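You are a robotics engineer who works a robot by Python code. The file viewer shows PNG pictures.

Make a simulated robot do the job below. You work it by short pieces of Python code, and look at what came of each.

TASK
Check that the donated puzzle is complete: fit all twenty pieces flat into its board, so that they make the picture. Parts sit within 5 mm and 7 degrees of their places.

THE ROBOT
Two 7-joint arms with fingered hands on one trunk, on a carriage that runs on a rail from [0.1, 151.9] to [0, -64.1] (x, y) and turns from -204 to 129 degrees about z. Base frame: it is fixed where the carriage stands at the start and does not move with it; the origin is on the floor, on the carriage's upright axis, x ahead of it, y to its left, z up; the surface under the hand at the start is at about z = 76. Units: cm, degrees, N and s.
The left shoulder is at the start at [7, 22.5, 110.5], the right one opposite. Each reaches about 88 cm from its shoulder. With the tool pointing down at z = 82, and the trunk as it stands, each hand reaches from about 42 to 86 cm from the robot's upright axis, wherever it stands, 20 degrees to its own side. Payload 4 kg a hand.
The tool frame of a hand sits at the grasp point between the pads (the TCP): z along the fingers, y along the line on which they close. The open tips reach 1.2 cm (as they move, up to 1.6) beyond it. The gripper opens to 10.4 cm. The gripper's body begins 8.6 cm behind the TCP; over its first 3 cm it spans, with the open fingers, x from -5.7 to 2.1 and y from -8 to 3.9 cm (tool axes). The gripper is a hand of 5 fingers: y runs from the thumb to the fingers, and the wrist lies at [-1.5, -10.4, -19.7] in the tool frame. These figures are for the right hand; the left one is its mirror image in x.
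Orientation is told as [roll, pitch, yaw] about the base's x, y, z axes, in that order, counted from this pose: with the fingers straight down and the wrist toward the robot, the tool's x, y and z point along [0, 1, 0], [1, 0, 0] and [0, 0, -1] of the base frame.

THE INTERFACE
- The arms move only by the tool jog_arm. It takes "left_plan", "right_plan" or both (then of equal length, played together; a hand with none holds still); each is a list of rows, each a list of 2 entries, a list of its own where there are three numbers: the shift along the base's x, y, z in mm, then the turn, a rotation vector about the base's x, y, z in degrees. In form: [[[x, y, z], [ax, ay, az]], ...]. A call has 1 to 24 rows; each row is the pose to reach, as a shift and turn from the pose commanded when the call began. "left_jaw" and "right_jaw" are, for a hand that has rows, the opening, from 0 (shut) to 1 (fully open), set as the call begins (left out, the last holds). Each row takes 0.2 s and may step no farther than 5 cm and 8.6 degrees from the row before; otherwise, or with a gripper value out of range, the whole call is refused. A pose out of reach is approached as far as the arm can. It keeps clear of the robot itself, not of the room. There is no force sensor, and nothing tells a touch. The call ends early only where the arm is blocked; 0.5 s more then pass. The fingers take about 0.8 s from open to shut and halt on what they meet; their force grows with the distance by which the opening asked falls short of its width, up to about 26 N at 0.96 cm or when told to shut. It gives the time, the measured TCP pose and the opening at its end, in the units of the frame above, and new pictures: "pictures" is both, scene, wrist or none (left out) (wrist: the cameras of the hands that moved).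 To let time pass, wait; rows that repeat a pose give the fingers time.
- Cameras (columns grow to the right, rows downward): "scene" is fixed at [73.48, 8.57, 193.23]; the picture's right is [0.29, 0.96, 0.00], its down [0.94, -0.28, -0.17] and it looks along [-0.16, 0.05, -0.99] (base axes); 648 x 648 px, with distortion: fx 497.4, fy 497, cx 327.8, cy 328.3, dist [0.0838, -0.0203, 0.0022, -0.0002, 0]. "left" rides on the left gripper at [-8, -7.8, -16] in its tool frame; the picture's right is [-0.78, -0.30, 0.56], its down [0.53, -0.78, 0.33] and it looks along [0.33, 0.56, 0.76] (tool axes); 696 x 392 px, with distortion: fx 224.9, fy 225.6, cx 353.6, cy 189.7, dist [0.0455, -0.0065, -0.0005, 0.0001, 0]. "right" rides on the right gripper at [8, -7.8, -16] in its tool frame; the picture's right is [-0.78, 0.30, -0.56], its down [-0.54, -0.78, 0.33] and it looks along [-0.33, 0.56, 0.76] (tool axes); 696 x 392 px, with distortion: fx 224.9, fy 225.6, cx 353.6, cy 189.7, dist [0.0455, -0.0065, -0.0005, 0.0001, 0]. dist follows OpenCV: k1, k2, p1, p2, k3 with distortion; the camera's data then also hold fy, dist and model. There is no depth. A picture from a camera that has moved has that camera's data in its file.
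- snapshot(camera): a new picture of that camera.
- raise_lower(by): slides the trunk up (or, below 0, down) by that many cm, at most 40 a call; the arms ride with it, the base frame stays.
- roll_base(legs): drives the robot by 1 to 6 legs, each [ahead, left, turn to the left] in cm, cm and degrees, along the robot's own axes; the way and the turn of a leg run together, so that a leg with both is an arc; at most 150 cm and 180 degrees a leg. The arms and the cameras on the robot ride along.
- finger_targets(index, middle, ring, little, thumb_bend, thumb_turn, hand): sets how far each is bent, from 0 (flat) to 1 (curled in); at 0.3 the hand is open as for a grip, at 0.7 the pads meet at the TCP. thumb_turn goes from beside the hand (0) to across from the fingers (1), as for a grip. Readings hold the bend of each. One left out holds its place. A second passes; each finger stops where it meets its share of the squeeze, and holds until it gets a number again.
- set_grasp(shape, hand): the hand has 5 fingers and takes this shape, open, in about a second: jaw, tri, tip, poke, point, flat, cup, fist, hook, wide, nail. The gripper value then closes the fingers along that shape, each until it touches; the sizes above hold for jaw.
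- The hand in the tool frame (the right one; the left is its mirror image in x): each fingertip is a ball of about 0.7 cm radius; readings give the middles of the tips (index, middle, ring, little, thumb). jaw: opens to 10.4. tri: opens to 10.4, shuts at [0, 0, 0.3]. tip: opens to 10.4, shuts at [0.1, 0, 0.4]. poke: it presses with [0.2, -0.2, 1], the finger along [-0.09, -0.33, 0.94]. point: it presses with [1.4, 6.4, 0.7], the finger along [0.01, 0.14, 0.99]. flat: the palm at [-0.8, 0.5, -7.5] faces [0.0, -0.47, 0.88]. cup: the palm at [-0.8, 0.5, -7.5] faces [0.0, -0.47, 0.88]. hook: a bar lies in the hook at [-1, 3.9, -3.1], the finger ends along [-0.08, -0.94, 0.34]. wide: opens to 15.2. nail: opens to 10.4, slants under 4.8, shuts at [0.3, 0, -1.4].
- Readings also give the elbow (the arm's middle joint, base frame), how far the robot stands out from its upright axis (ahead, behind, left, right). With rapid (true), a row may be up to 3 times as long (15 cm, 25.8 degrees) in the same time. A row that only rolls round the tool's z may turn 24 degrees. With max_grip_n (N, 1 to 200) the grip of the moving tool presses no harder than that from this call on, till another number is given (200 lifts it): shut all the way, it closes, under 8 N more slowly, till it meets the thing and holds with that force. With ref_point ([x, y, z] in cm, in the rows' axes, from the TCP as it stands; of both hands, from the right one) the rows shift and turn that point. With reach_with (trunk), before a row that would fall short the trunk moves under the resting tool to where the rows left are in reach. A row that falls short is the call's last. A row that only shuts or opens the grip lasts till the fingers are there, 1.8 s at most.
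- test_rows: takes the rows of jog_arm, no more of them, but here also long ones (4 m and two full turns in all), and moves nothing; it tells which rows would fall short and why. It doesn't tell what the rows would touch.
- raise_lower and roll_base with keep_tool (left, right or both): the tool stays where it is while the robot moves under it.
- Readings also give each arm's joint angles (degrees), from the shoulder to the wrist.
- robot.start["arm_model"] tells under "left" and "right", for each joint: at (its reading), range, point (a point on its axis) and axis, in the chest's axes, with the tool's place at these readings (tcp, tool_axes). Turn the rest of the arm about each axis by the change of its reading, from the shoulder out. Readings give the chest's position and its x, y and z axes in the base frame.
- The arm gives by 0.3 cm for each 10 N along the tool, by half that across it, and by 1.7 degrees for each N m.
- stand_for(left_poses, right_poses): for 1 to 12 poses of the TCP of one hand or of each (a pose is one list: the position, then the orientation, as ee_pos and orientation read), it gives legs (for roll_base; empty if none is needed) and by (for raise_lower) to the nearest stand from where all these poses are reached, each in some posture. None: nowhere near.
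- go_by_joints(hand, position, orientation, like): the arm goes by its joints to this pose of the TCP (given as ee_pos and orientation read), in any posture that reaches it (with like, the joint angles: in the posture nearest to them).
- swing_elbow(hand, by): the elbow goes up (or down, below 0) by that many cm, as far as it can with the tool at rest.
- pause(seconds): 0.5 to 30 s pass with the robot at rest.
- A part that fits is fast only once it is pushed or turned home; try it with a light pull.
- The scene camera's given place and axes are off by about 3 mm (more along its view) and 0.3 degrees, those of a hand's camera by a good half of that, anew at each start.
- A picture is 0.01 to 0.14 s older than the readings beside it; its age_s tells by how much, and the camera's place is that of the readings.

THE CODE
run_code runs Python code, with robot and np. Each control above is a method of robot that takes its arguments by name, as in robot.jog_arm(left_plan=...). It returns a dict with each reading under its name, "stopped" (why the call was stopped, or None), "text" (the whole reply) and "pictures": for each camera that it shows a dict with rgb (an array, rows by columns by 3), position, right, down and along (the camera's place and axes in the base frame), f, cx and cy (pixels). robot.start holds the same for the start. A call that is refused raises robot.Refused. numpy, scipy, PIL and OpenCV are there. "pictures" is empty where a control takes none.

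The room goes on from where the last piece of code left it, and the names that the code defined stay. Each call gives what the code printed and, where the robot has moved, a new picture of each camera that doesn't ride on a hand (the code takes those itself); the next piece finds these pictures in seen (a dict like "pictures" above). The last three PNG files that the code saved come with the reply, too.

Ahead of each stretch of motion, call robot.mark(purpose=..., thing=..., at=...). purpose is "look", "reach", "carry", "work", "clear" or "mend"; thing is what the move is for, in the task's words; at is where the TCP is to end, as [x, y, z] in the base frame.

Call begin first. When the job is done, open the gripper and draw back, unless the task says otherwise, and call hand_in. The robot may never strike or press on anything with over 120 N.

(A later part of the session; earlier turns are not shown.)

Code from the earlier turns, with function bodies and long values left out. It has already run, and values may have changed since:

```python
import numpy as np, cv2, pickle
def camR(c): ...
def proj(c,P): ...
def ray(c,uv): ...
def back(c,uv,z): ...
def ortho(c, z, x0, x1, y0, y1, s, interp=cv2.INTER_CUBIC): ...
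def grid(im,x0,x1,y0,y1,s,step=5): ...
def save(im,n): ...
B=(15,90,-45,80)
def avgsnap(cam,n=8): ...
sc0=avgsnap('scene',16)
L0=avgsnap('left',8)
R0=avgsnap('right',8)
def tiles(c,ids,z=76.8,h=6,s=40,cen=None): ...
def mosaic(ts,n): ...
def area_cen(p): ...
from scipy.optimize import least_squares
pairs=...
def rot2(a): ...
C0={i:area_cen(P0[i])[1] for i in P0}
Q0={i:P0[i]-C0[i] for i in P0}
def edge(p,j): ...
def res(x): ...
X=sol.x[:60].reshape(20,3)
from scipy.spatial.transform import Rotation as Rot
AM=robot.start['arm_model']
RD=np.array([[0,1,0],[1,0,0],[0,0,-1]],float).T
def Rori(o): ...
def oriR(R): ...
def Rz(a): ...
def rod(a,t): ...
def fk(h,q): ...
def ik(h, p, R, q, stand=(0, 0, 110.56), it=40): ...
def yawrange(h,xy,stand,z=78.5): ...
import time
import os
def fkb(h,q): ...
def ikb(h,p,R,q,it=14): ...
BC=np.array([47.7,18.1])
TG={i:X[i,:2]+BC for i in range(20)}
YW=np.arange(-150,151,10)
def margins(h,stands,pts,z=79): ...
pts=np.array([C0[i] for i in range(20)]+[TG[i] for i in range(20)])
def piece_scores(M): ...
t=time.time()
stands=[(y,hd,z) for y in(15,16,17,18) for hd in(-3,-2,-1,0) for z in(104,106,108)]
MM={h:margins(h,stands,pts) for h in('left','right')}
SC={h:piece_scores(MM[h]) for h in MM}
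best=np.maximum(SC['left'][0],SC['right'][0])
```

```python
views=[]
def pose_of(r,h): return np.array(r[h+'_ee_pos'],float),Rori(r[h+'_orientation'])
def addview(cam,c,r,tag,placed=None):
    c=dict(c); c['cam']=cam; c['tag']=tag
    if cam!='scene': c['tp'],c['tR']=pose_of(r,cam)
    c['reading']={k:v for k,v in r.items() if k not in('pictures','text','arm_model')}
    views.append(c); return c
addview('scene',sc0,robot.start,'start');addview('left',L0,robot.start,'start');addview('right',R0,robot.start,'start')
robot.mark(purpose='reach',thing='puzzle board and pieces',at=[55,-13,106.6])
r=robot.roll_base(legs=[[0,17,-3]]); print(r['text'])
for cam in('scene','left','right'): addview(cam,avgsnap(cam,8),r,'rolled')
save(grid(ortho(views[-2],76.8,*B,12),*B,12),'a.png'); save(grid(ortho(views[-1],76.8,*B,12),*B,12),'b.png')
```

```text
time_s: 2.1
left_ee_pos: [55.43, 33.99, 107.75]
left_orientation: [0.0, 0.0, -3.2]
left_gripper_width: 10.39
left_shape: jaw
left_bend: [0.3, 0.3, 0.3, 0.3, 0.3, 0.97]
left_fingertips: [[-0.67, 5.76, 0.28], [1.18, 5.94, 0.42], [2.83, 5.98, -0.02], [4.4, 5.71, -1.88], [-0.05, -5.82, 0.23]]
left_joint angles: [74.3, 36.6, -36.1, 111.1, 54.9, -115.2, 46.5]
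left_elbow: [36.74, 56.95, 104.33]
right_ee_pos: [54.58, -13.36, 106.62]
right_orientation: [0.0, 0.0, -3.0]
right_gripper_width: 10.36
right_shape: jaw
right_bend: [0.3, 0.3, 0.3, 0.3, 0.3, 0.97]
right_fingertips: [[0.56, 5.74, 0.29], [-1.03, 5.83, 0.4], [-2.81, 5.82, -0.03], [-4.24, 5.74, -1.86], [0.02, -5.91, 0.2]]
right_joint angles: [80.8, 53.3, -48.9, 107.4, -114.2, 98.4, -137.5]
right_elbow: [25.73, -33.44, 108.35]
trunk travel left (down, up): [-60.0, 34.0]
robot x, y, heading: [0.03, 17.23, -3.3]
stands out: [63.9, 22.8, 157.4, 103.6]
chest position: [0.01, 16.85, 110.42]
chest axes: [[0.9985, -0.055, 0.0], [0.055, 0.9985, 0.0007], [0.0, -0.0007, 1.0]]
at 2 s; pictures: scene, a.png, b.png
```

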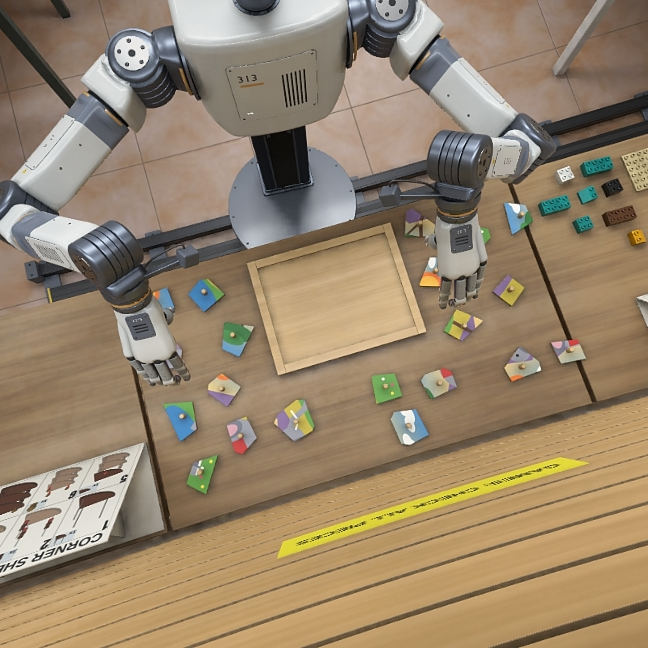

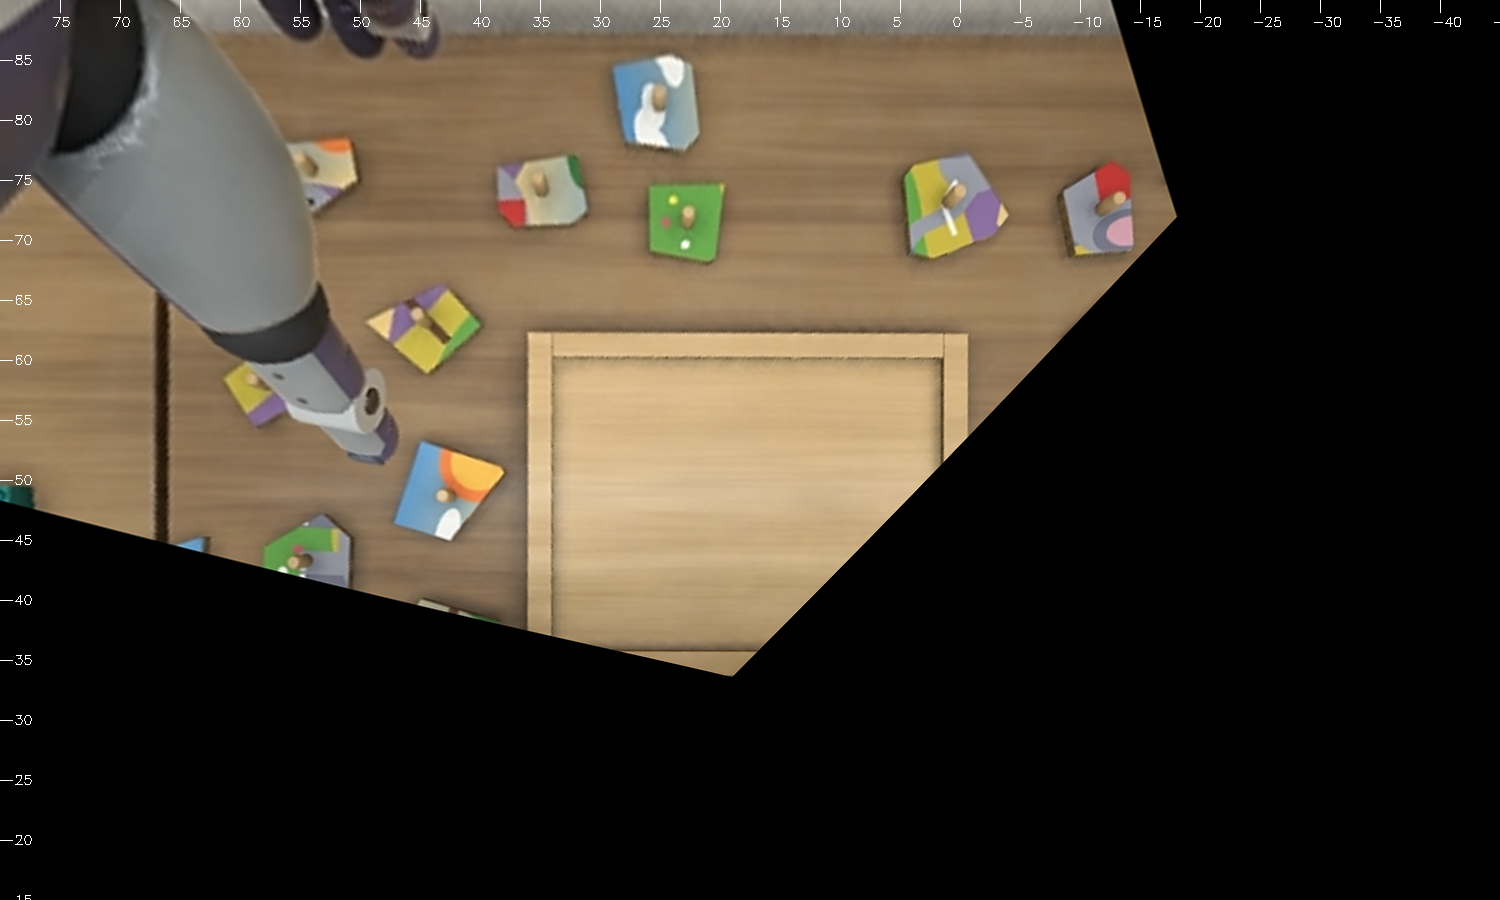

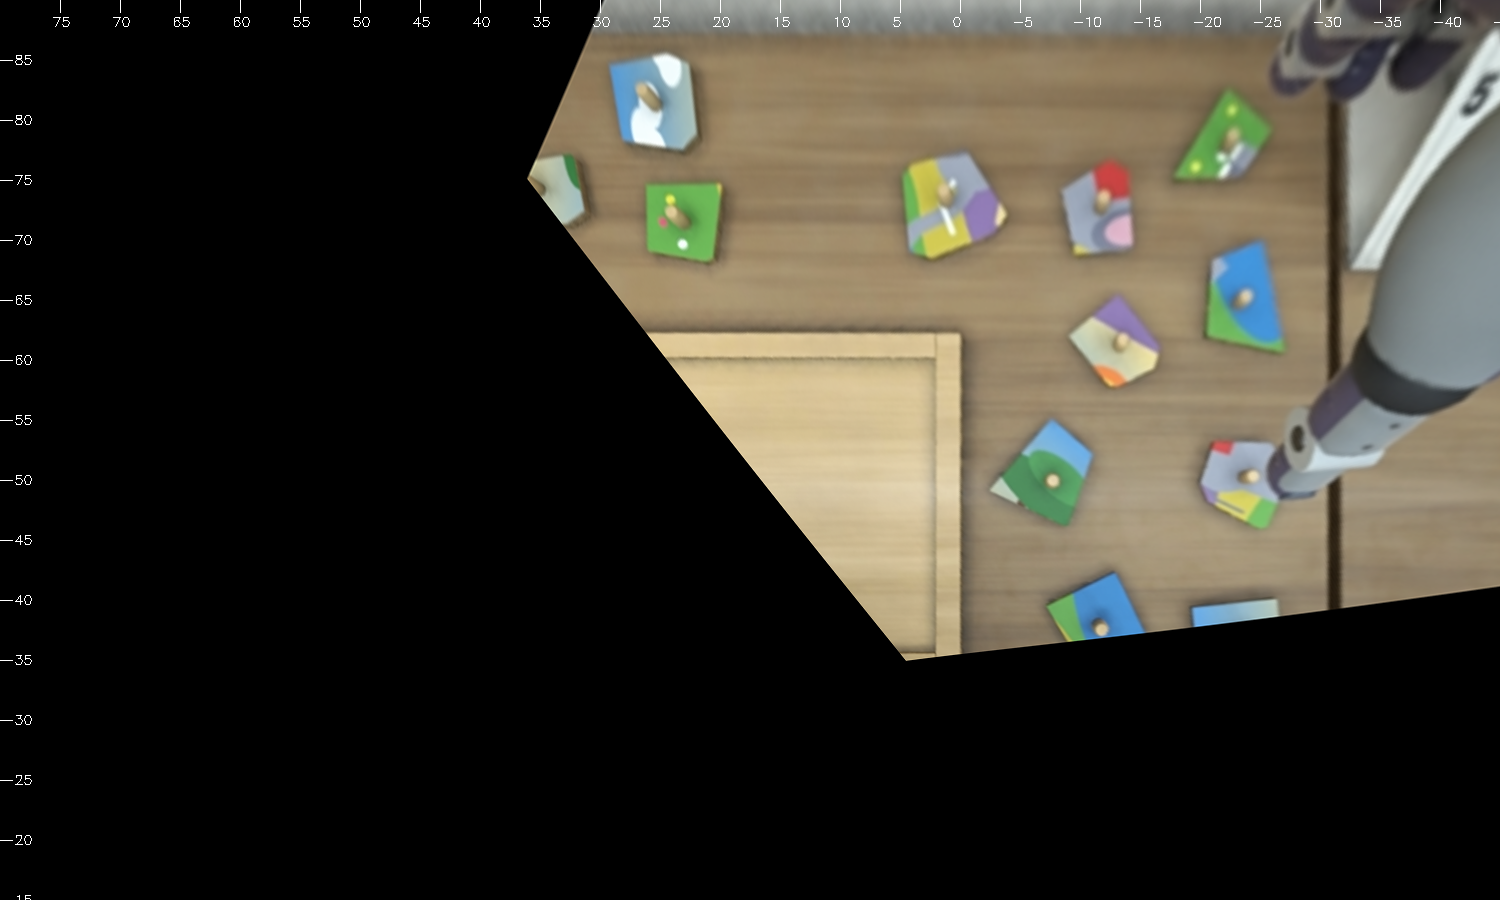

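```python
from scipy.ndimage import map_coordinates, gaussian_filter1d
# ---- Voronoi model of the cut
A=[];b=[]
def wpoly(i): return Q0[i]@rot2(X[i,2]).T+X[i,:2]
def sres(s):
    s=s.reshape(20,2); r=[]
    for (i,j),(k,l) in pairs:
        a,b=edge(wpoly(i),j); d,c=edge(wpoly(k),l); n=s[k]-s[i]; n/=np.linalg.norm(n); m=(s[i]+s[k])/2
        r+=[((a+c)/2-m)@n,((b+d)/2-m)@n]
    return np.array(r)
so=least_squares(sres,X[:,:2].ravel()); print('voronoi fit',so.fun.std(),np.abs(so.fun).max()); SEED=so.x.reshape(20,2); print(SEED.round(2).tolist())
def clip(poly,labs,n,d,lab):
    out=[];ol=[]; N=len(poly)
    for a in range(N):
        p,q=poly[a],poly[(a+1)%N]; fp,fq=p@n-d,q@n-d
        if fp<=0:
            out.append(p); ol.append(labs[a])
            if fq>0: out.append(p+(q-p)*fp/(fp-fq)); ol.append(lab)
        elif fq<=0: out.append(p+(q-p)*fp/(fp-fq)); ol.append(labs[a])
    return out,ol
BN=np.array([[1,0],[0,-1],[-1,0],[0,1]],float) # labels 20..23 : top,right,bottom,left
def cell(i,S,ins,hx,hy):
    poly=[np.array(p,float) for p in[(hx,hy),(hx,-hy),(-hx,-hy),(-hx,hy)]]; labs=[20,21,22,23]
    for k in range(20):
        if k!=i:
            n=S[k]-S[i]; n/=np.linalg.norm(n); poly,labs=clip(poly,labs,n,(S[i]+S[k])@n/2-ins,k)
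    return np.array(poly),labs
for i in range(20):
    p,l=cell(i,SEED,.107,12.14,16.25); print(i,l,np.linalg.norm(np.roll(p,-1,0)-p,axis=1).round(1))
save(np.vstack([cv2.resize(views[k]['rgb'],None,fx=2,fy=2) for k in(4,5)]),'a.png')
```

```text
voronoi fit 0.03186611708672529 0.086608785373668
[[3.38, 0.35], [4.18, -5.71], [2.93, 6.29], [8.02, 0.16], [-9.09, 14.49], [-3.07, -7.16], [-2.12, 1.19], [-10.74, 6.2], [-10.52, -5.08], [1.76, -14.33], [8.46, 13.22], [-3.85, 5.92], [-8.74, -14.59], [8.22, -14.53], [-3.12, 13.56], [-3.02, -14.13], [8.22, -7.14], [-7.67, 1.25], [10.6, 8.01], [2.0, 11.38]]
0 [1, 6, 2, 3] [5.4 6.2 4.7 5.8]
1 [9, 5, 6, 0, 3, 16] [3.5 6.2 0.  5.5 1.8 7.3]
2 [3, 0, 6, 11, 19, 10, 18] [1.8 4.8 1.8 3.6 6.6 0.2 4.5]
3 [20, 16, 1, 0, 2, 18] [6.3 4.9 1.9 5.9 1.8 5.1]
4 [22, 23, 14, 11, 7] [5.4 6.3 6.2 0.4 5.1]
5 [8, 17, 6, 1, 9, 15, 12] [6.3 1.1 4.8 6.2 1.9 5.6 1.8]
6 [2, 0, 1, 5, 17, 11] [1.8 6.3 0.1 4.7 5.4 4.7]
7 [22, 4, 11, 17] [8.6 5.  4.8 5.5]
8 [22, 17, 5, 12] [9.5 6.6 6.3 4.4]
9 [21, 15, 5, 1, 16, 13] [5.4 5.6 1.9 3.6 0.4 5.4]
10 [20, 18, 2, 19, 23] [4.4 6.3 0.2 7.  7.9]
11 [4, 14, 19, 2, 6, 17, 7] [0.4 4.9 1.7 3.7 4.7 3.1 4.8]
12 [21, 22, 8, 5, 15] [6.3 5.8 4.5 1.9 5.5]
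13 [20, 21, 9, 16] [5.3 7.1 5.3 6.9]
14 [23, 19, 11, 4] [6.6 7.1 4.8 6.2]
15 [21, 12, 5, 9] [4.8 5.5 5.5 5.5]
16 [20, 13, 9, 1, 3] [7.2 7.  0.4 7.3 4.8]
17 [22, 7, 11, 6, 5, 8] [2.2 5.6 3.1 5.5 1.1 6.7]
18 [20, 3, 2, 10] [8.3 5.  4.5 6.2]
19 [2, 11, 14, 23, 10] [6.5 1.6 7.2 2.8 6.9]
at 2 s; pictures: a.png
```

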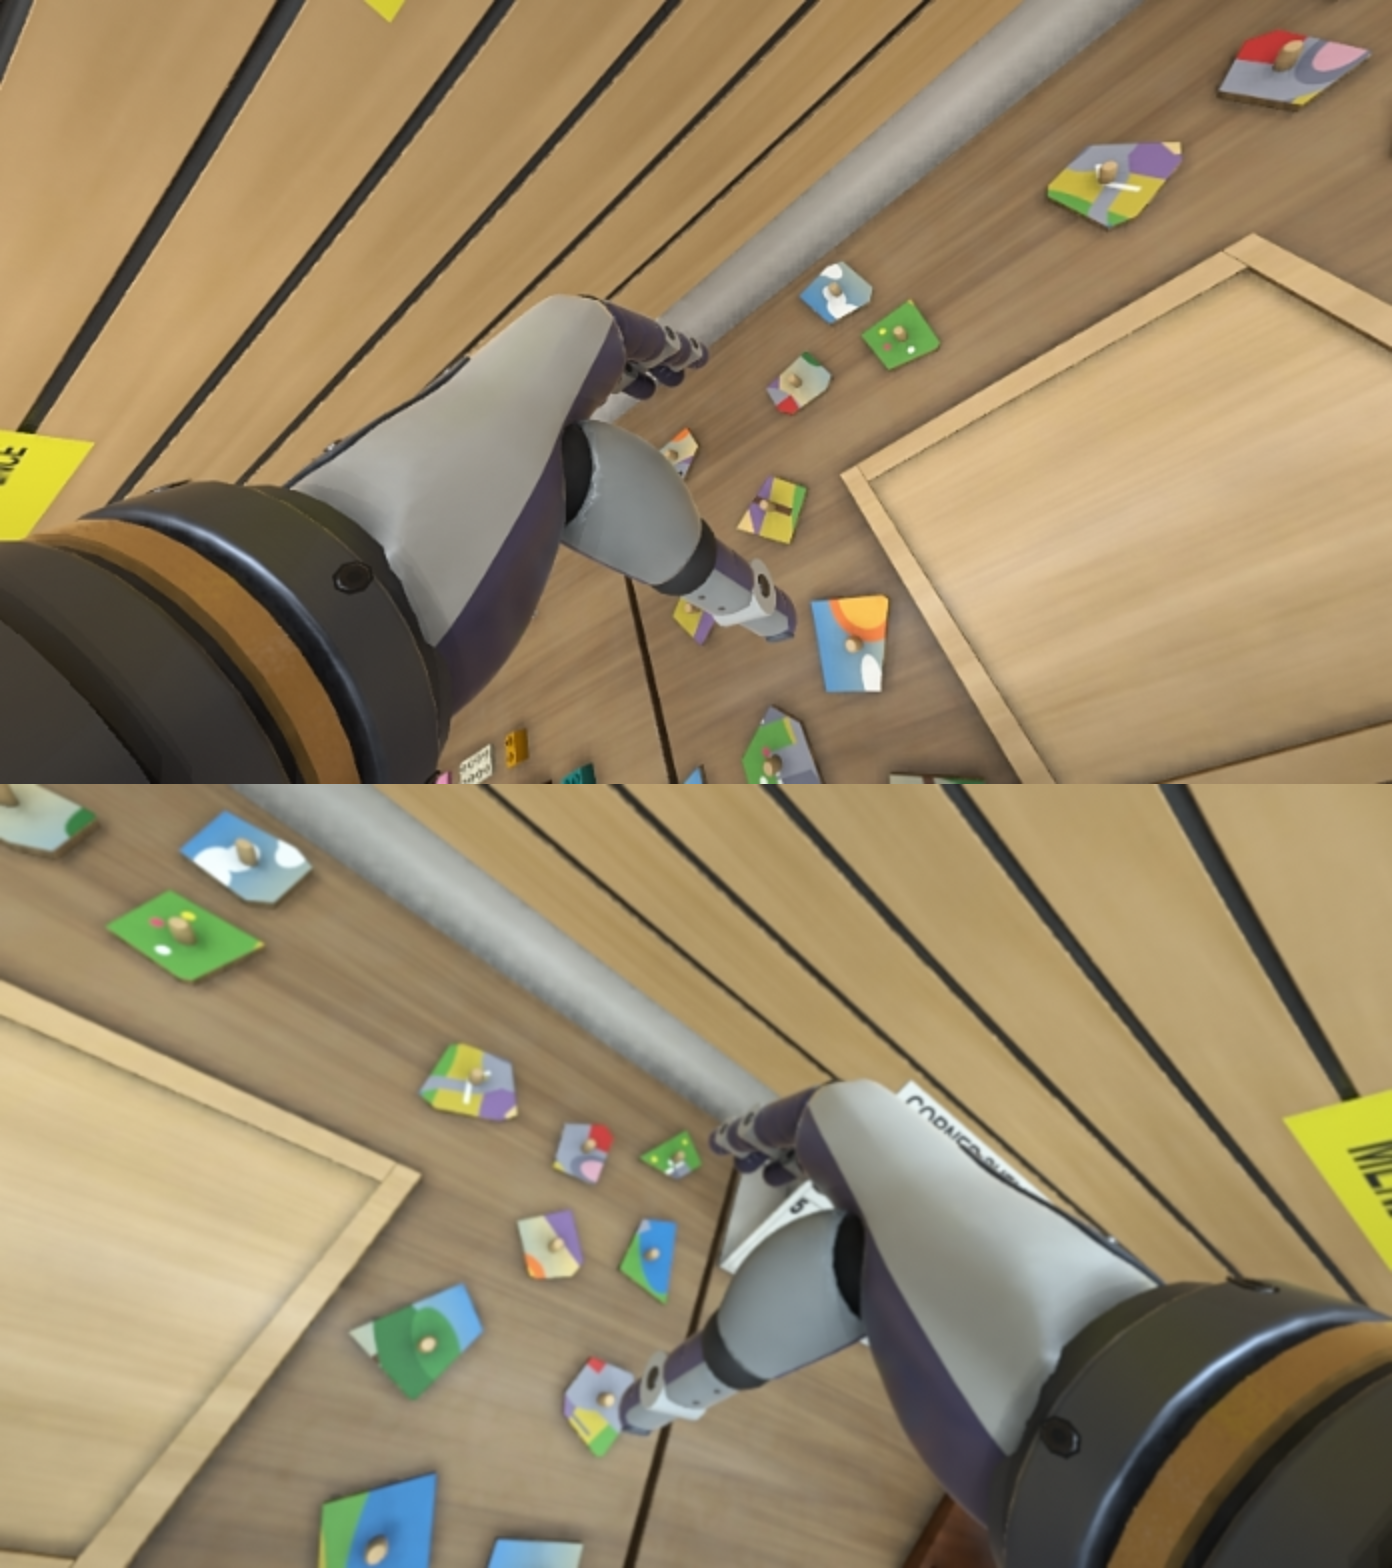

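```python
CEN={i:area_cen(cell(i,SEED,.107,12.14,16.25)[0])[1] for i in range(20)}
CENa=np.array([CEN[i] for i in range(20)])
def wrap(a): return (a+np.pi)%(2*np.pi)-np.pi
M={'seed':SEED.copy(),'shape':np.array([.107,12.14,16.25]),'z':np.array([76.8,77.2,77.2]), # z: piece top on table, frame top, piece top in board
   'frame':np.array([47.7,18.1,0,12.2,16.2,14.2,18.2]),
   'mount':np.zeros((3,6)),'bias':np.zeros((3,4))}
CI={'scene':0,'left':1,'right':2}
# object instances: piece i lying on the table -> pose (x,y,theta) of its centroid; theta=0 is the solved orientation
POSE={('T',i):np.r_[C0[i]+rot2(-X[i,2])@(CEN[i]-X[i,:2]),-X[i,2]] for i in range(20)}
def shape(i,M_=None):
    m=M if M_ is None else M_
    p,l=cell(i,m['seed'],*m['shape']); return p-CEN[i],l
def corrected(v,mount=None,d=None):
    mt=M['mount'][CI[v['cam']]] if mount is None else mount; d=v.get('d',np.zeros(6)) if d is None else d
    R=camR(v); pos=v['position']+mt[:3]@R; R=Rot.from_rotvec(np.radians(mt[3:])).as_matrix().T@R
    if v['cam']!='scene':
        E=Rot.from_rotvec(np.radians(d[3:])).as_matrix(); pos=v['tp']+d[:3]+E@(pos-v['tp']); R=R@E.T
    c=dict(v); c['position']=pos; c['right'],c['down'],c['along']=R; return c
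def normrays(c,uv):
    K=np.array([[c['f'],0,c['cx']],[0,c['fy'],c['cy']],[0,0,1]])
    n=cv2.undistortPointsIter(np.asarray(uv,float).reshape(-1,1,2),K,np.array(c['dist']),None,None,(3,50,1e-9)).reshape(-1,2)
    return np.c_[n,np.ones(len(n))]
from scipy.ndimage import spline_filter
def spl(v):
    if 'spl' not in v: v['spl']=[spline_filter(v['f32'][...,k].astype(float),3).astype(np.float32) for k in range(3)]
    return v['spl']
def sample(v,uv): return np.stack([map_coordinates(s,[uv[...,1],uv[...,0]],order=3,prefilter=False,mode='nearest') for s in spl(v)],-1)
def find_edges(v,c,Pw,Nw,rng,minc=7):
    """Pw points on edge, Nw outward normals (3d, in the face). returns idx, uv found, px per cm, contrast"""
    uv=proj(c,Pw); Tw=np.cross([0,0,1.],Nw); t=proj(c,Pw+.01*Tw)-uv; t/=np.linalg.norm(t,axis=1)[:,None]+1e-12
    dn=(proj(c,Pw+.01*Nw)-uv)/.01; n=np.c_[-t[:,1],t[:,0]]; k=(n*dn).sum(1); n*=np.sign(k)[:,None]; k=np.abs(k)
    H,W=v['rgb'].shape[:2]; ok=(uv[:,0]>5)&(uv[:,0]<W-6)&(uv[:,1]>5)&(uv[:,1]<H-6)
    if v.get('mask') is not None:
        q=np.clip(np.round(uv).astype(int),0,[W-1,H-1]); ok&=v['mask'][q[:,1],q[:,0]]==0
    idx=np.where(ok)[0]
    if not len(idx): return idx,np.zeros((0,2)),np.zeros(0),np.zeros(0)
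    uv,n,k,t=uv[idx],n[idx],k[idx],t[idx]
    s=np.arange(-rng-3,rng+3.01,.25); pp=uv[:,None]+n[:,None]*s[None,:,None]
    pr=(sample(v,pp)*2+sample(v,pp+t[:,None]*.7)+sample(v,pp-t[:,None]*.7))/4
    g=gaussian_filter1d(pr,1.6,axis=1,order=1)*4
    away=np.roll(pr,-3,1)-np.roll(pr,10,1); away/=np.linalg.norm(away,axis=2)[...,None]+1e-6
    gm=np.linalg.norm(g,axis=2); ga=(g*away).sum(2)
    pk=(gm>=np.roll(gm,1,1))&(gm>np.roll(gm,-1,1))&(np.abs(s)<=rng)[None]&(ga>.5*gm)
    scv=np.where(pk,gm*np.exp(-.5*(s/(rng*.8))**2)[None],0); j=scv.argmax(1); a=np.arange(len(j)); j=np.clip(j,1,len(s)-2)
    y0,y1,y2=gm[a,j-1],gm[a,j],gm[a,j+1]; off=s[j]+.25*np.clip(.5*(y0-y2)/(y0-2*y1+y2-1e-9),-1,1)
    good=(scv.max(1)>0)&(y1>minc)
    return idx[good],(uv+n*off[:,None])[good],k[good],y1[good]
def edge_points(poly,labs,step,trim=.3):
    P=[];N=[];Lb=[]
    for j in range(len(poly)):
        a,b=edge(poly,j); l=np.linalg.norm(b-a)
        if l<2*trim+.2: continue
        t=(b-a)/l; u=np.linspace(trim,l-trim,max(2,int((l-2*trim)/step)+1)); P.append(a+u[:,None]*t); N.append(np.tile([-t[1],t[0]],(len(u),1))); Lb+=[labs[j]]*len(u)
    return np.vstack(P),np.vstack(N),np.array(Lb)
def frame_pts(step):
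    f=M['frame']; out=[]
    for (hx,hy),sg,o in((f[3:5],-1,0),(f[5:7],1,4)):
        P,N,Lb=edge_points(np.array([(hx,hy),(hx,-hy),(-hx,-hy),(-hx,hy)]),[0,1,2,3],step,.5); out.append((P,N*sg,Lb+o))
    return [np.concatenate(a) for a in zip(*out)]
def zof(key): return M['z'][0] if key[0]=='T' else M['z'][2]
def measure(v,rng,keys=None,frame=True):
    c=corrected(v); spl(v); out=[]; step=.3 if v['cam']=='scene' else .2
    items=[(k,)+edge_points(*shape(k[1]),step)+(POSE[k],zof(k)) for k in (v['keys'] if keys is None else keys)]
    if frame: items.append(('F',*frame_pts(.4),M['frame'][:3],M['z'][1]))
    for k,P,N,Lb,po,z in items:
        Rr=rot2(po[2]); Pw=np.c_[P@Rr.T+po[:2],np.full(len(P),z)]; Nw=np.c_[N@Rr.T,np.zeros(len(P))]
        idx,uv,kk,con=find_edges(v,c,Pw,Nw,rng)
        if len(idx)<4: continue
        side=((c['position']-Pw[idx])*Nw[idx]).sum(1)/(c['position'][2]-z)
        out.append(dict(key=k,ray=normrays(v,uv),uv=uv,k=kk,con=con,lab=Lb[idx],side=side))
    v['meas']=out
def lines(m):
    S=m['seed']; Nn=np.zeros((20,24,2)); D=np.zeros((20,24))
    d=S[None]-S[:,None]; d/=np.linalg.norm(d,axis=2)[...,None]+1e-12; Nn[:,:20]=d; D[:,:20]=((S[None]+S[:,None])/2*d).sum(2)-m['shape'][0]
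    Nn[:,20:]=BN; D[:,20:]=m['shape'][[1,2,1,2]]; D-=(Nn*CENa[:,None]).sum(2); return Nn,D
def vres(v,m,pose,d,LN):
    c=corrected(v,m['mount'][CI[v['cam']]],d); R=np.array([c['right'],c['down'],c['along']]); out=[]; bi=m['bias'][CI[v['cam']]]
    for e in v['meas']:
        k=e['key']; F=k=='F'; z=m['z'][1] if F else m['z'][0 if k[0]=='T' else 2]; po=m['frame'][:3] if F else pose[k]
        dr=e['ray']@R; w=c['position'][:2]+dr[:,:2]*((z-c['position'][2])/dr[:,2:]); q=(w-po[:2])@rot2(po[2])
        if F:
            f=m['frame']; l=e['lab']; r=((q*BN[l%4]).sum(1)-f[[3,4,3,4,5,6,5,6]][l])*np.where(l<4,-1,1)
        else: r=(q*LN[0][k[1],e['lab']]).sum(1)-LN[1][k[1],e['lab']]
        sv=np.clip(e['side']*e['k']*.7/1.0,0,1); o=2 if F else 0
        out.append((r*e['k']-bi[o]*(1-sv)-bi[o+1]*sv)*np.minimum(1,e['con']/25))
    return np.concatenate(out) if out else np.zeros(0)
def ba(vs,free=('seed','shape','z','frame','mount','bias'),pkeys=None,dfree=True,iters=4,fs=.3,verbose=True,dsig=(.07,.1)):
    if pkeys is None: pkeys=sorted({e['key'] for v in vs for e in v['meas'] if e['key']!='F'})
    sig={'seed':.3,'shape':.3,'z':1.,'frame':1.,'mount':np.array([[.3]*6,[.18]*6,[.18]*6]).ravel(),'bias':.2}
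    sl={};n=0
    for f in free: sl[f]=slice(n,n+M[f].size); n+=M[f].size
    for k in pkeys: sl[k]=slice(n,n+3); n+=3
    hv=[a for a,v in enumerate(vs) if v['cam']!='scene' and dfree]
    for a in hv: sl[a]=slice(n,n+6); n+=6
    x=np.zeros(n); pw=np.zeros(n); pm=np.zeros(n)
    for f in free: x[sl[f]]=M[f].ravel(); pw[sl[f]]=1/sig[f]; pm[sl[f]]=0 if f in('mount','bias') else M[f].ravel()
    for k in pkeys: x[sl[k]]=pm[sl[k]]=POSE[k]; pw[sl[k]]=1
    for a in hv: x[sl[a]]=vs[a].get('d',np.zeros(6)); pw[sl[a]]=1/np.repeat(dsig,3)
    def un(x):
        m=dict(M); m.update({f:x[sl[f]].reshape(M[f].shape) for f in free}); p=dict(POSE); p.update({k:x[sl[k]] for k in pkeys}); return m,p
    def f1(x,a):
        m,p=un(x); return vres(vs[a],m,p,x[sl[a]] if a in hv else vs[a].get('d',np.zeros(6)),lines(m))
    SG=1.0 # effective px noise per (correlated) sample
    for it in range(iters):
        H=np.diag(pw**2); g=pw**2*(x-pm); rr=[]
        for a,v in enumerate(vs):
            r=f1(x,a)
            if not len(r): rr.append(r); continue
            cols=[]
            for f in free:
                ii=np.arange(n)[sl[f]]
                if f in('mount','bias'): ii=ii.reshape(3,-1)[CI[v['cam']]]
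                cols+=list(ii)
            for k in {e['key'] for e in v['meas']}&set(pkeys): cols+=list(np.arange(n)[sl[k]])
            if a in hv: cols+=list(np.arange(n)[sl[a]])
            J=np.zeros((len(r),len(cols)))
            for q,cc in enumerate(cols):
                y=x.copy(); y[cc]+=1e-4; J[:,q]=(f1(y,a)-r)/1e-4
            w=1/(1+(r/fs)**2)/(SG*.6)**2*v.get('w',1)
            H[np.ix_(cols,cols)]+=J.T@(J*w[:,None]); g[cols]+=J.T@(w*r); rr.append(r)
        x-=np.linalg.solve(H,g)
    m,p=un(x); M.update(m); POSE.update(p)
    for a in hv: vs[a]['d']=x[sl[a]]
    sd=np.sqrt(np.diag(np.linalg.inv(H)))
    if verbose: print('mad px',[round(1.48*np.median(np.abs(r)),2) if len(r) else None for r in rr])
    return {k:sd[s] for k,s in sl.items()}
def polymask(poly,cam,dil=4):
    p=np.array(poly,float)
    if cam=='left': p[:,0]=2*353.6-p[:,0]
    m=np.zeros((392,696),np.uint8); cv2.fillPoly(m,[np.round(p).astype(np.int32)],1); return cv2.dilate(m,np.ones((2*dil+1,)*2,np.uint8))
OPEN=[(352,176),(365,160),(405,147),(435,146),(480,175),(580,243),(640,243),(720,268),(720,392),(497,392),(500,340),(450,320),(432,283),(365,310),(318,329),(306,316),(322,282),(352,265),(368,230),(400,212),(380,205),(365,195)]
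for v in views:
    v['keys']=[('T',i) for i in range(20)]
    if v['cam']!='scene': v['mask']=polymask(OPEN,v['cam'])
m=np.zeros((648,648),np.uint8); cv2.fillPoly(m,[np.array([(275,200),(392,170),(403,290),(400,330),(358,330),(340,240),(280,238)])],1); views[0]['mask']=m
views[3]['keys']=[('T',i) for i in range(20) if i not in(11,13,16,17,19)]
for rng,fs,fr in((4,1.5,('z','frame','mount')),(3,.8,('z','frame','mount')),(2,.4,None),(1.5,.3,None),(1.5,.3,None)):
    for v in views: measure(v,rng)
    sd=ba(views,fs=fs,**({'free':fr} if fr else {}))
np.set_printoptions(suppress=True,precision=3,linewidth=160)
for k in('shape','z','frame','mount','bias'): print(k,M[k],'+-',sd[k].max().round(3))
for v in views: print(v.get('d'))
def overlay(v,sc=3,box=None):
    c=corrected(v); im=cv2.resize(v['rgb'],None,fx=sc,fy=sc,interpolation=cv2.INTER_CUBIC)
    def pl(P,col):
        P=np.vstack([np.linspace(P[j],P[(j+1)%len(P)],12) for j in range(len(P))]); uv=proj(c,P)
        if (uv>-5e3).all(): cv2.polylines(im,[np.round(((uv+.5)*sc-.5)*16).astype(np.int32)],True,col,1,cv2.LINE_AA,4)
    for k in v['keys']:
        p=shape(k[1])[0]@rot2(POSE[k][2]).T+POSE[k][:2]; pl(np.c_[p,np.full(len(p),zof(k))],(255,0,255))
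    f=M['frame']
    for hx,hy in(f[3:5],f[5:7]): pl(np.c_[np.array([(hx,hy),(hx,-hy),(-hx,-hy),(-hx,hy)])@rot2(f[2]).T+f[:2],np.full(4,M['z'][1])],(0,0,255))
    if box: im=im[box[1]*sc:box[3]*sc,box[0]*sc:box[2]*sc]
    return im
save(overlay(views[4],4,(300,0,696,392)),'a.png'); save(overlay(views[5],4,(0,0,400,392)),'b.png')
```

```text
mad px [np.float64(0.16), np.float64(0.18), np.float64(0.2), np.float64(0.16), np.float64(0.16), np.float64(0.18)]
mad px [np.float64(0.16), np.float64(0.14), np.float64(0.19), np.float64(0.15), np.float64(0.15), np.float64(0.17)]
mad px [np.float64(0.13), np.float64(0.1), np.float64(0.09), np.float64(0.12), np.float64(0.1), np.float64(0.09)]
mad px [np.float64(0.12), np.float64(0.1), np.float64(0.09), np.float64(0.11), np.float64(0.09), np.float64(0.09)]
mad px [np.float64(0.12), np.float64(0.1), np.float64(0.09), np.float64(0.11), np.float64(0.09), np.float64(0.09)]
shape [ 0.048 11.966 15.986] +- 0.059
z [76.878 77.667 77.2  ] +- 1.0
frame [47.905 17.855 -0.002 12.106 16.111 14.045 18.042] +- 0.114
mount [[ 0.337  0.181  0.401 -0.058 -0.223  0.004]
 [-0.132 -0.004 -0.192 -0.066  0.006 -0.005]
 [ 0.061  0.118  0.085 -0.009  0.059  0.049]] +- 0.199
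bias [[-0.095  0.002 -0.096 -0.071]
 [-0.038  0.053 -0.107  0.09 ]
 [ 0.057  0.052  0.004  0.079]] +- 0.133
None
[-0.037  0.055  0.109 -0.024  0.034  0.01 ]
[ 0.007 -0.09   0.    -0.026 -0.045  0.006]
None
[ 0.024 -0.051 -0.076  0.015 -0.015 -0.002]
[-0.007  0.07  -0.011  0.03   0.026 -0.018]
at 2 s; pictures: a.png, b.png
```

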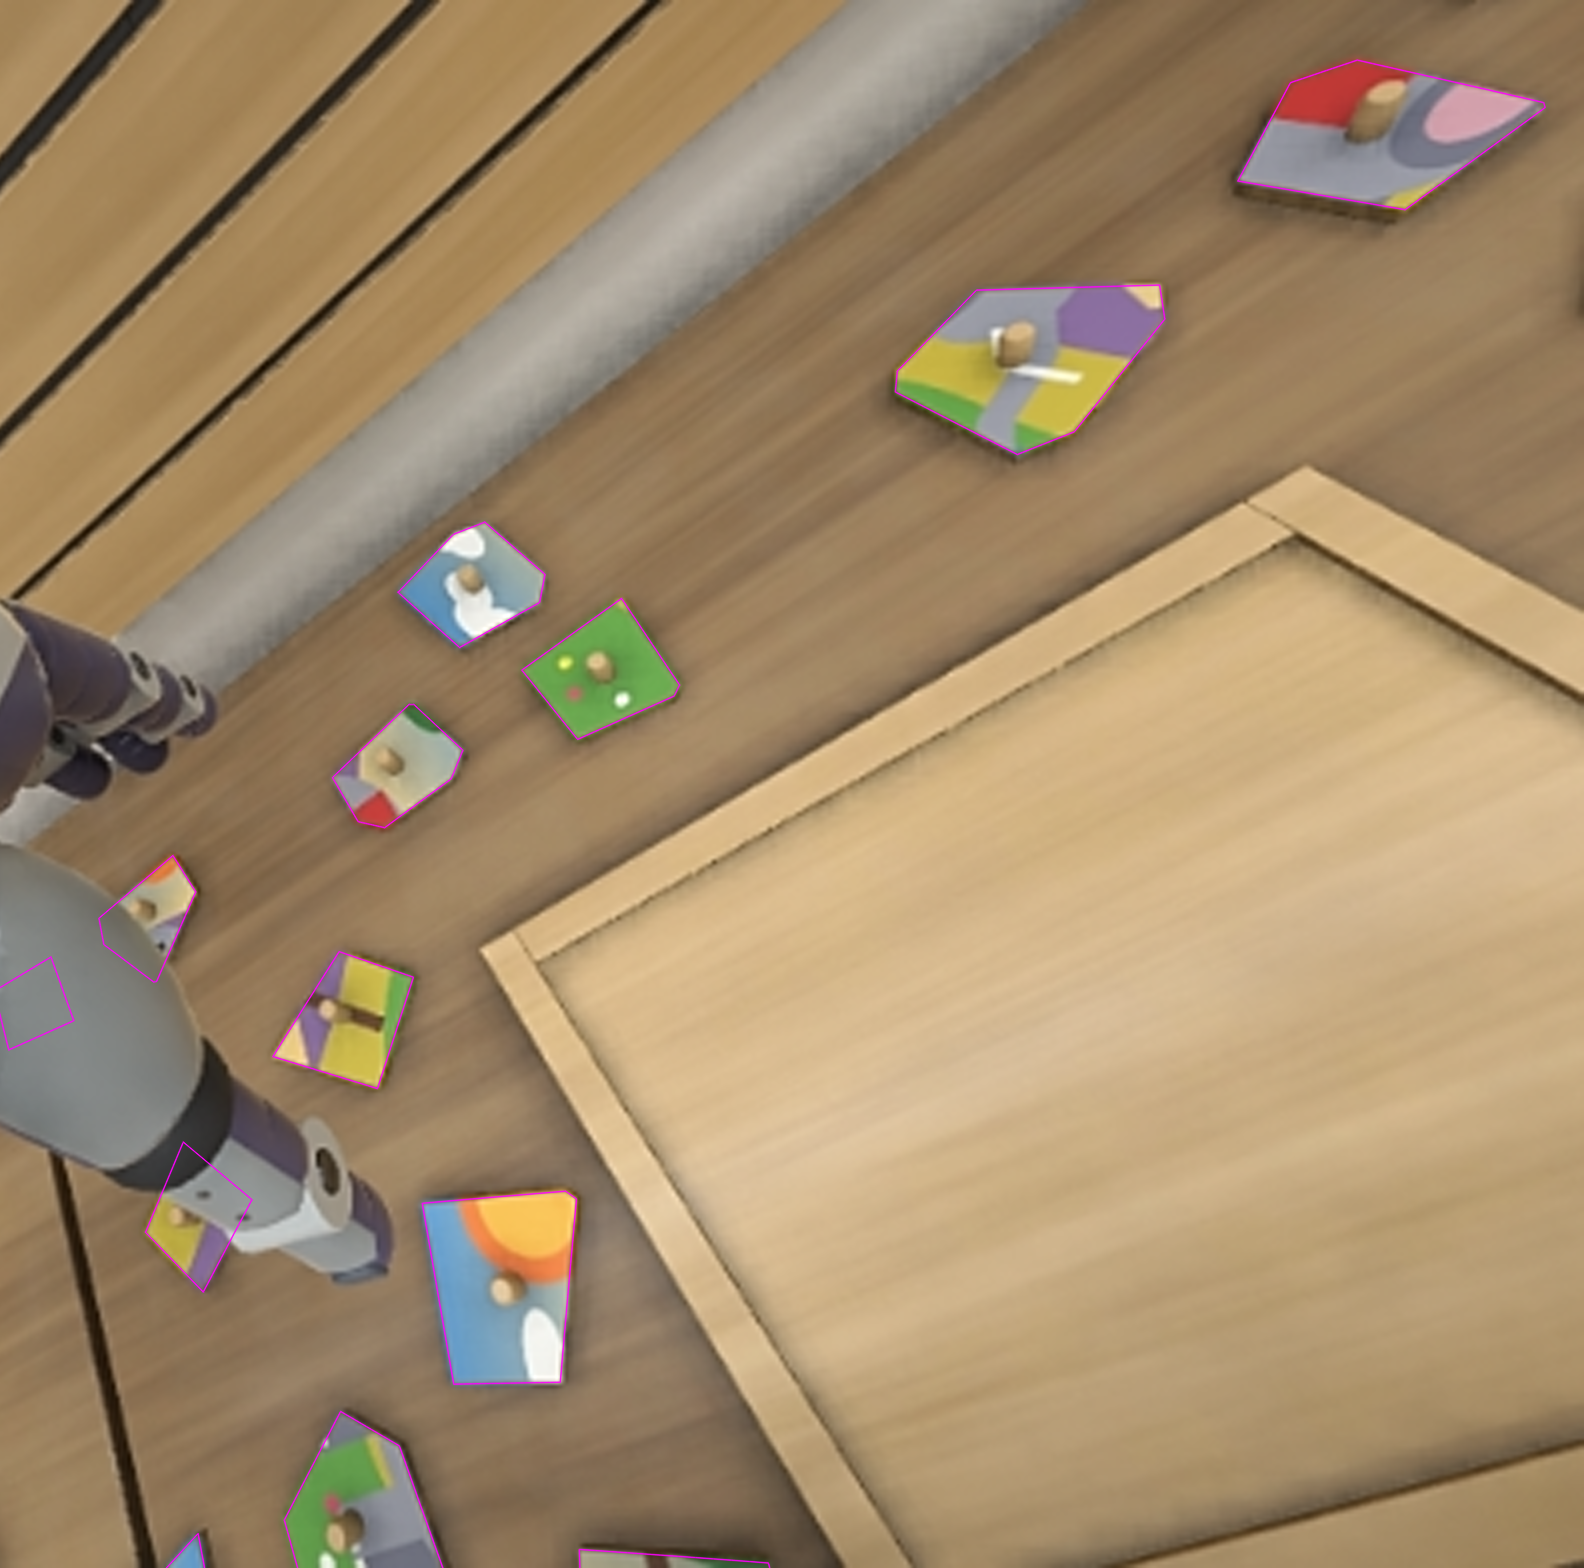

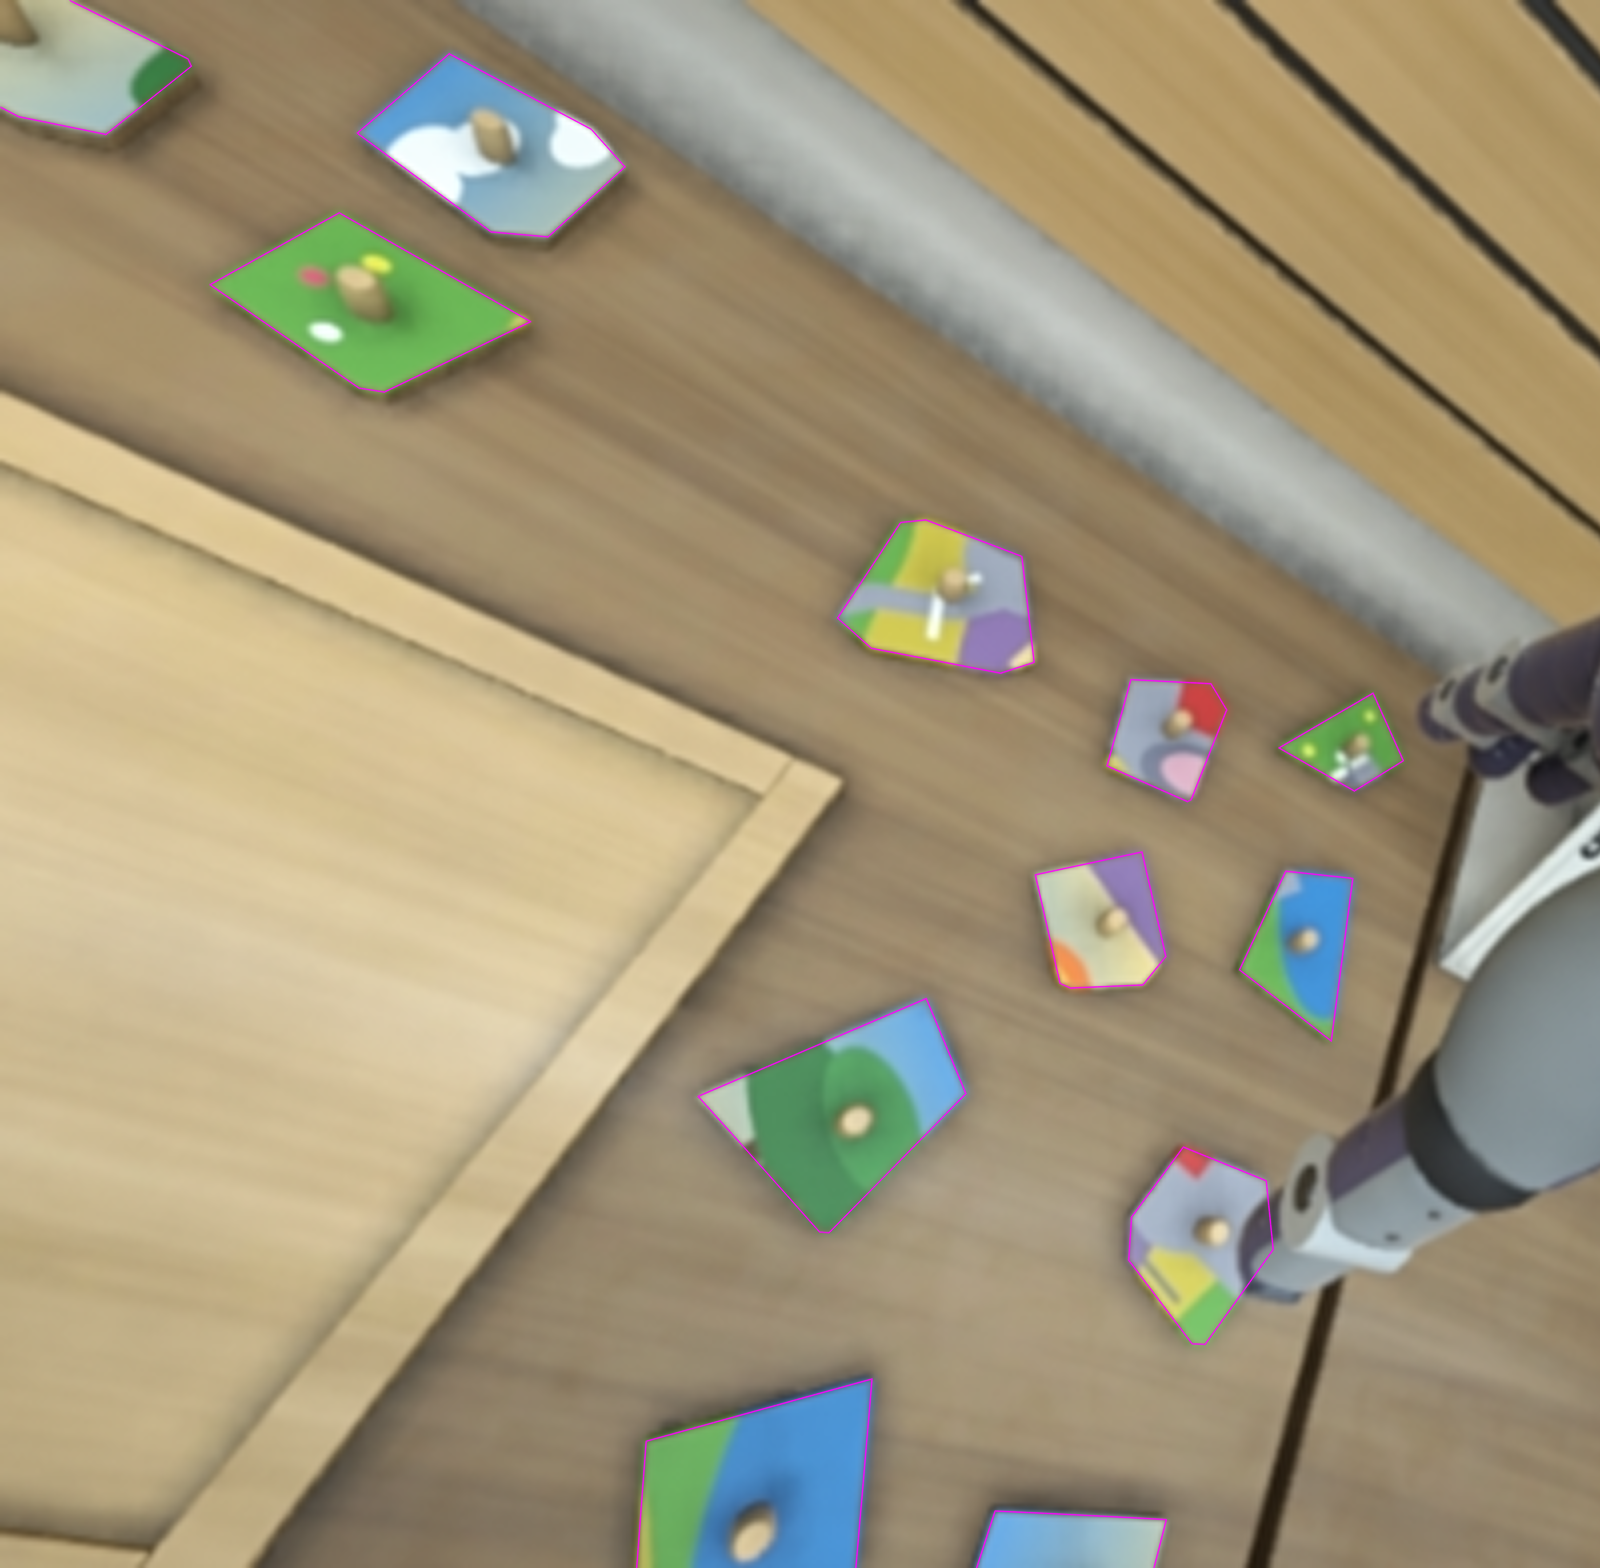

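```python
def vplane(v,p0,u,z0,z1,w,s=100):
    # image of the vertical plane through p0 along u
    c=corrected(v); a=np.arange(-w,w,1/s); zz=np.arange(z1,z0,-1/s)
    G=np.zeros((len(zz),len(a),3)); G[...,:2]=np.array(p0)+a[None,:,None]*np.array(u); G[...,2]=zz[:,None]
    uv=proj(c,G).astype(np.float32); im=cv2.remap(v['rgb'],uv[...,0],uv[...,1],cv2.INTER_CUBIC)
    for z in np.arange(np.ceil(z0*2)/2,z1,.5):
        r=int((z1-z)*s); cv2.line(im,(0,r),(15,r),(255,255,255),1); cv2.putText(im,'%g'%z,(17,r+4),0,.4,(255,255,255),1)
    return im
ts=[]
for vi,i in((4,6),(4,5),(1,7),(5,4),(5,3),(1,15)):
    v=views[vi]; p=POSE['T',i][:2]; d=p-corrected(v)['position'][:2]; d/=np.linalg.norm(d); im=vplane(v,p,(d[1],-d[0]),75,80.5,1.5); cv2.line(im,(150,0),(150,30),(255,0,255),1); ts.append(im)
t2=[]
for vi,i,j in((4,6,None),(1,8,None),(5,4,None)):
    v=views[vi]; p=shape(i)[0]@rot2(POSE['T',i][2]).T+POSE['T',i][:2]; cp=corrected(v)['position'][:2]
    best=max(range(len(p)),key=lambda j:(lambda a,b:np.cross(b-a,cp-a))(*edge(p,j))); a,b=edge(p,best); t2.append(vplane(v,(a+b)/2,(b-a)/np.linalg.norm(b-a),74,79.5,1.5))
f=M['frame']
t2.append(vplane(views[4],(54,f[1]-f[4]),(1,0),74,79.5,1.5)); t2.append(vplane(views[2],(52,f[1]-f[6]),(1,0),74,79.5,1.5)); t2.append(vplane(views[1],(50,f[1]+f[4]),(1,0),74,79.5,1.5))
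save(np.vstack([np.hstack(ts),np.hstack(t2)]),'a.png')
print(sd['z'],sd['shape'],sd['frame'])
```

```text
[0.189 0.187 1.   ] [0.017 0.045 0.059] [0.114 0.113 0.002 0.033 0.043 0.039 0.047]
at 2 s; pictures: a.png
```

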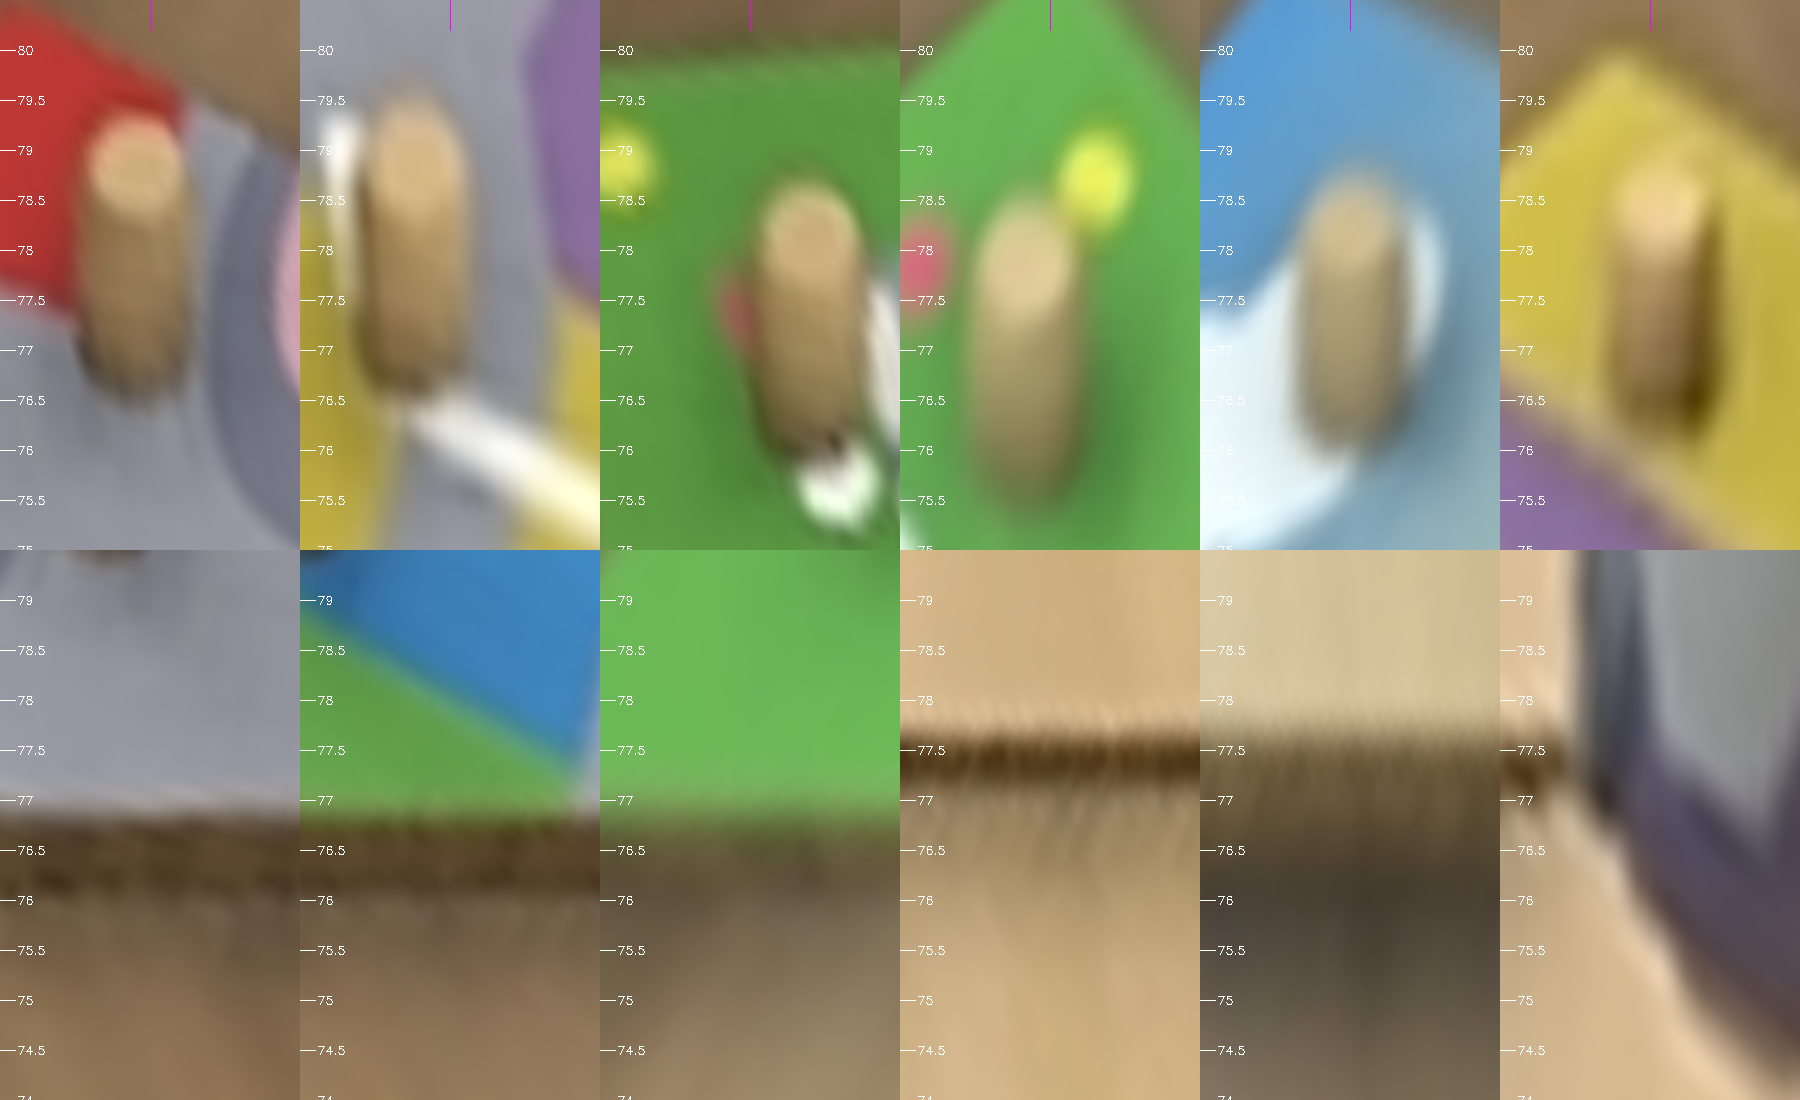

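```python
from scipy.optimize import linprog
def halfplanes(p):
    t=np.roll(p,-1,0)-p; t/=np.linalg.norm(t,axis=1)[:,None]; n=np.c_[-t[:,1],t[:,0]]; return n,(n*p).sum(1)
def cheb(p):
    n,d=halfplanes(p); s=linprog([0,0,-1],np.c_[n,np.ones(len(n))],d,bounds=[(None,None)]*3); return s.x
ts=[]
c=corrected(views[0])
for i in range(20):
    p=shape(i)[0]; po=POSE['T',i]; s=80; h=2
    t=ortho(c,M['z'][0]+1.8,po[0]-h,po[0]+h,po[1]-h,po[1]+h,s)
    for q,col in((p.mean(0),(255,0,0)),(cheb(p)[:2],(0,0,255)),(np.zeros(2),(0,0,0))):
        w=rot2(po[2])@q; cv2.circle(t,(int((h-w[1])*s),int((h-w[0])*s)),4,col,-1)
    cv2.putText(t,str(i),(10,30),0,1,(255,255,255),2); ts.append(t)
save(mosaic(ts,5),'a.png')
```

```text
at 2 s; pictures: a.png
```

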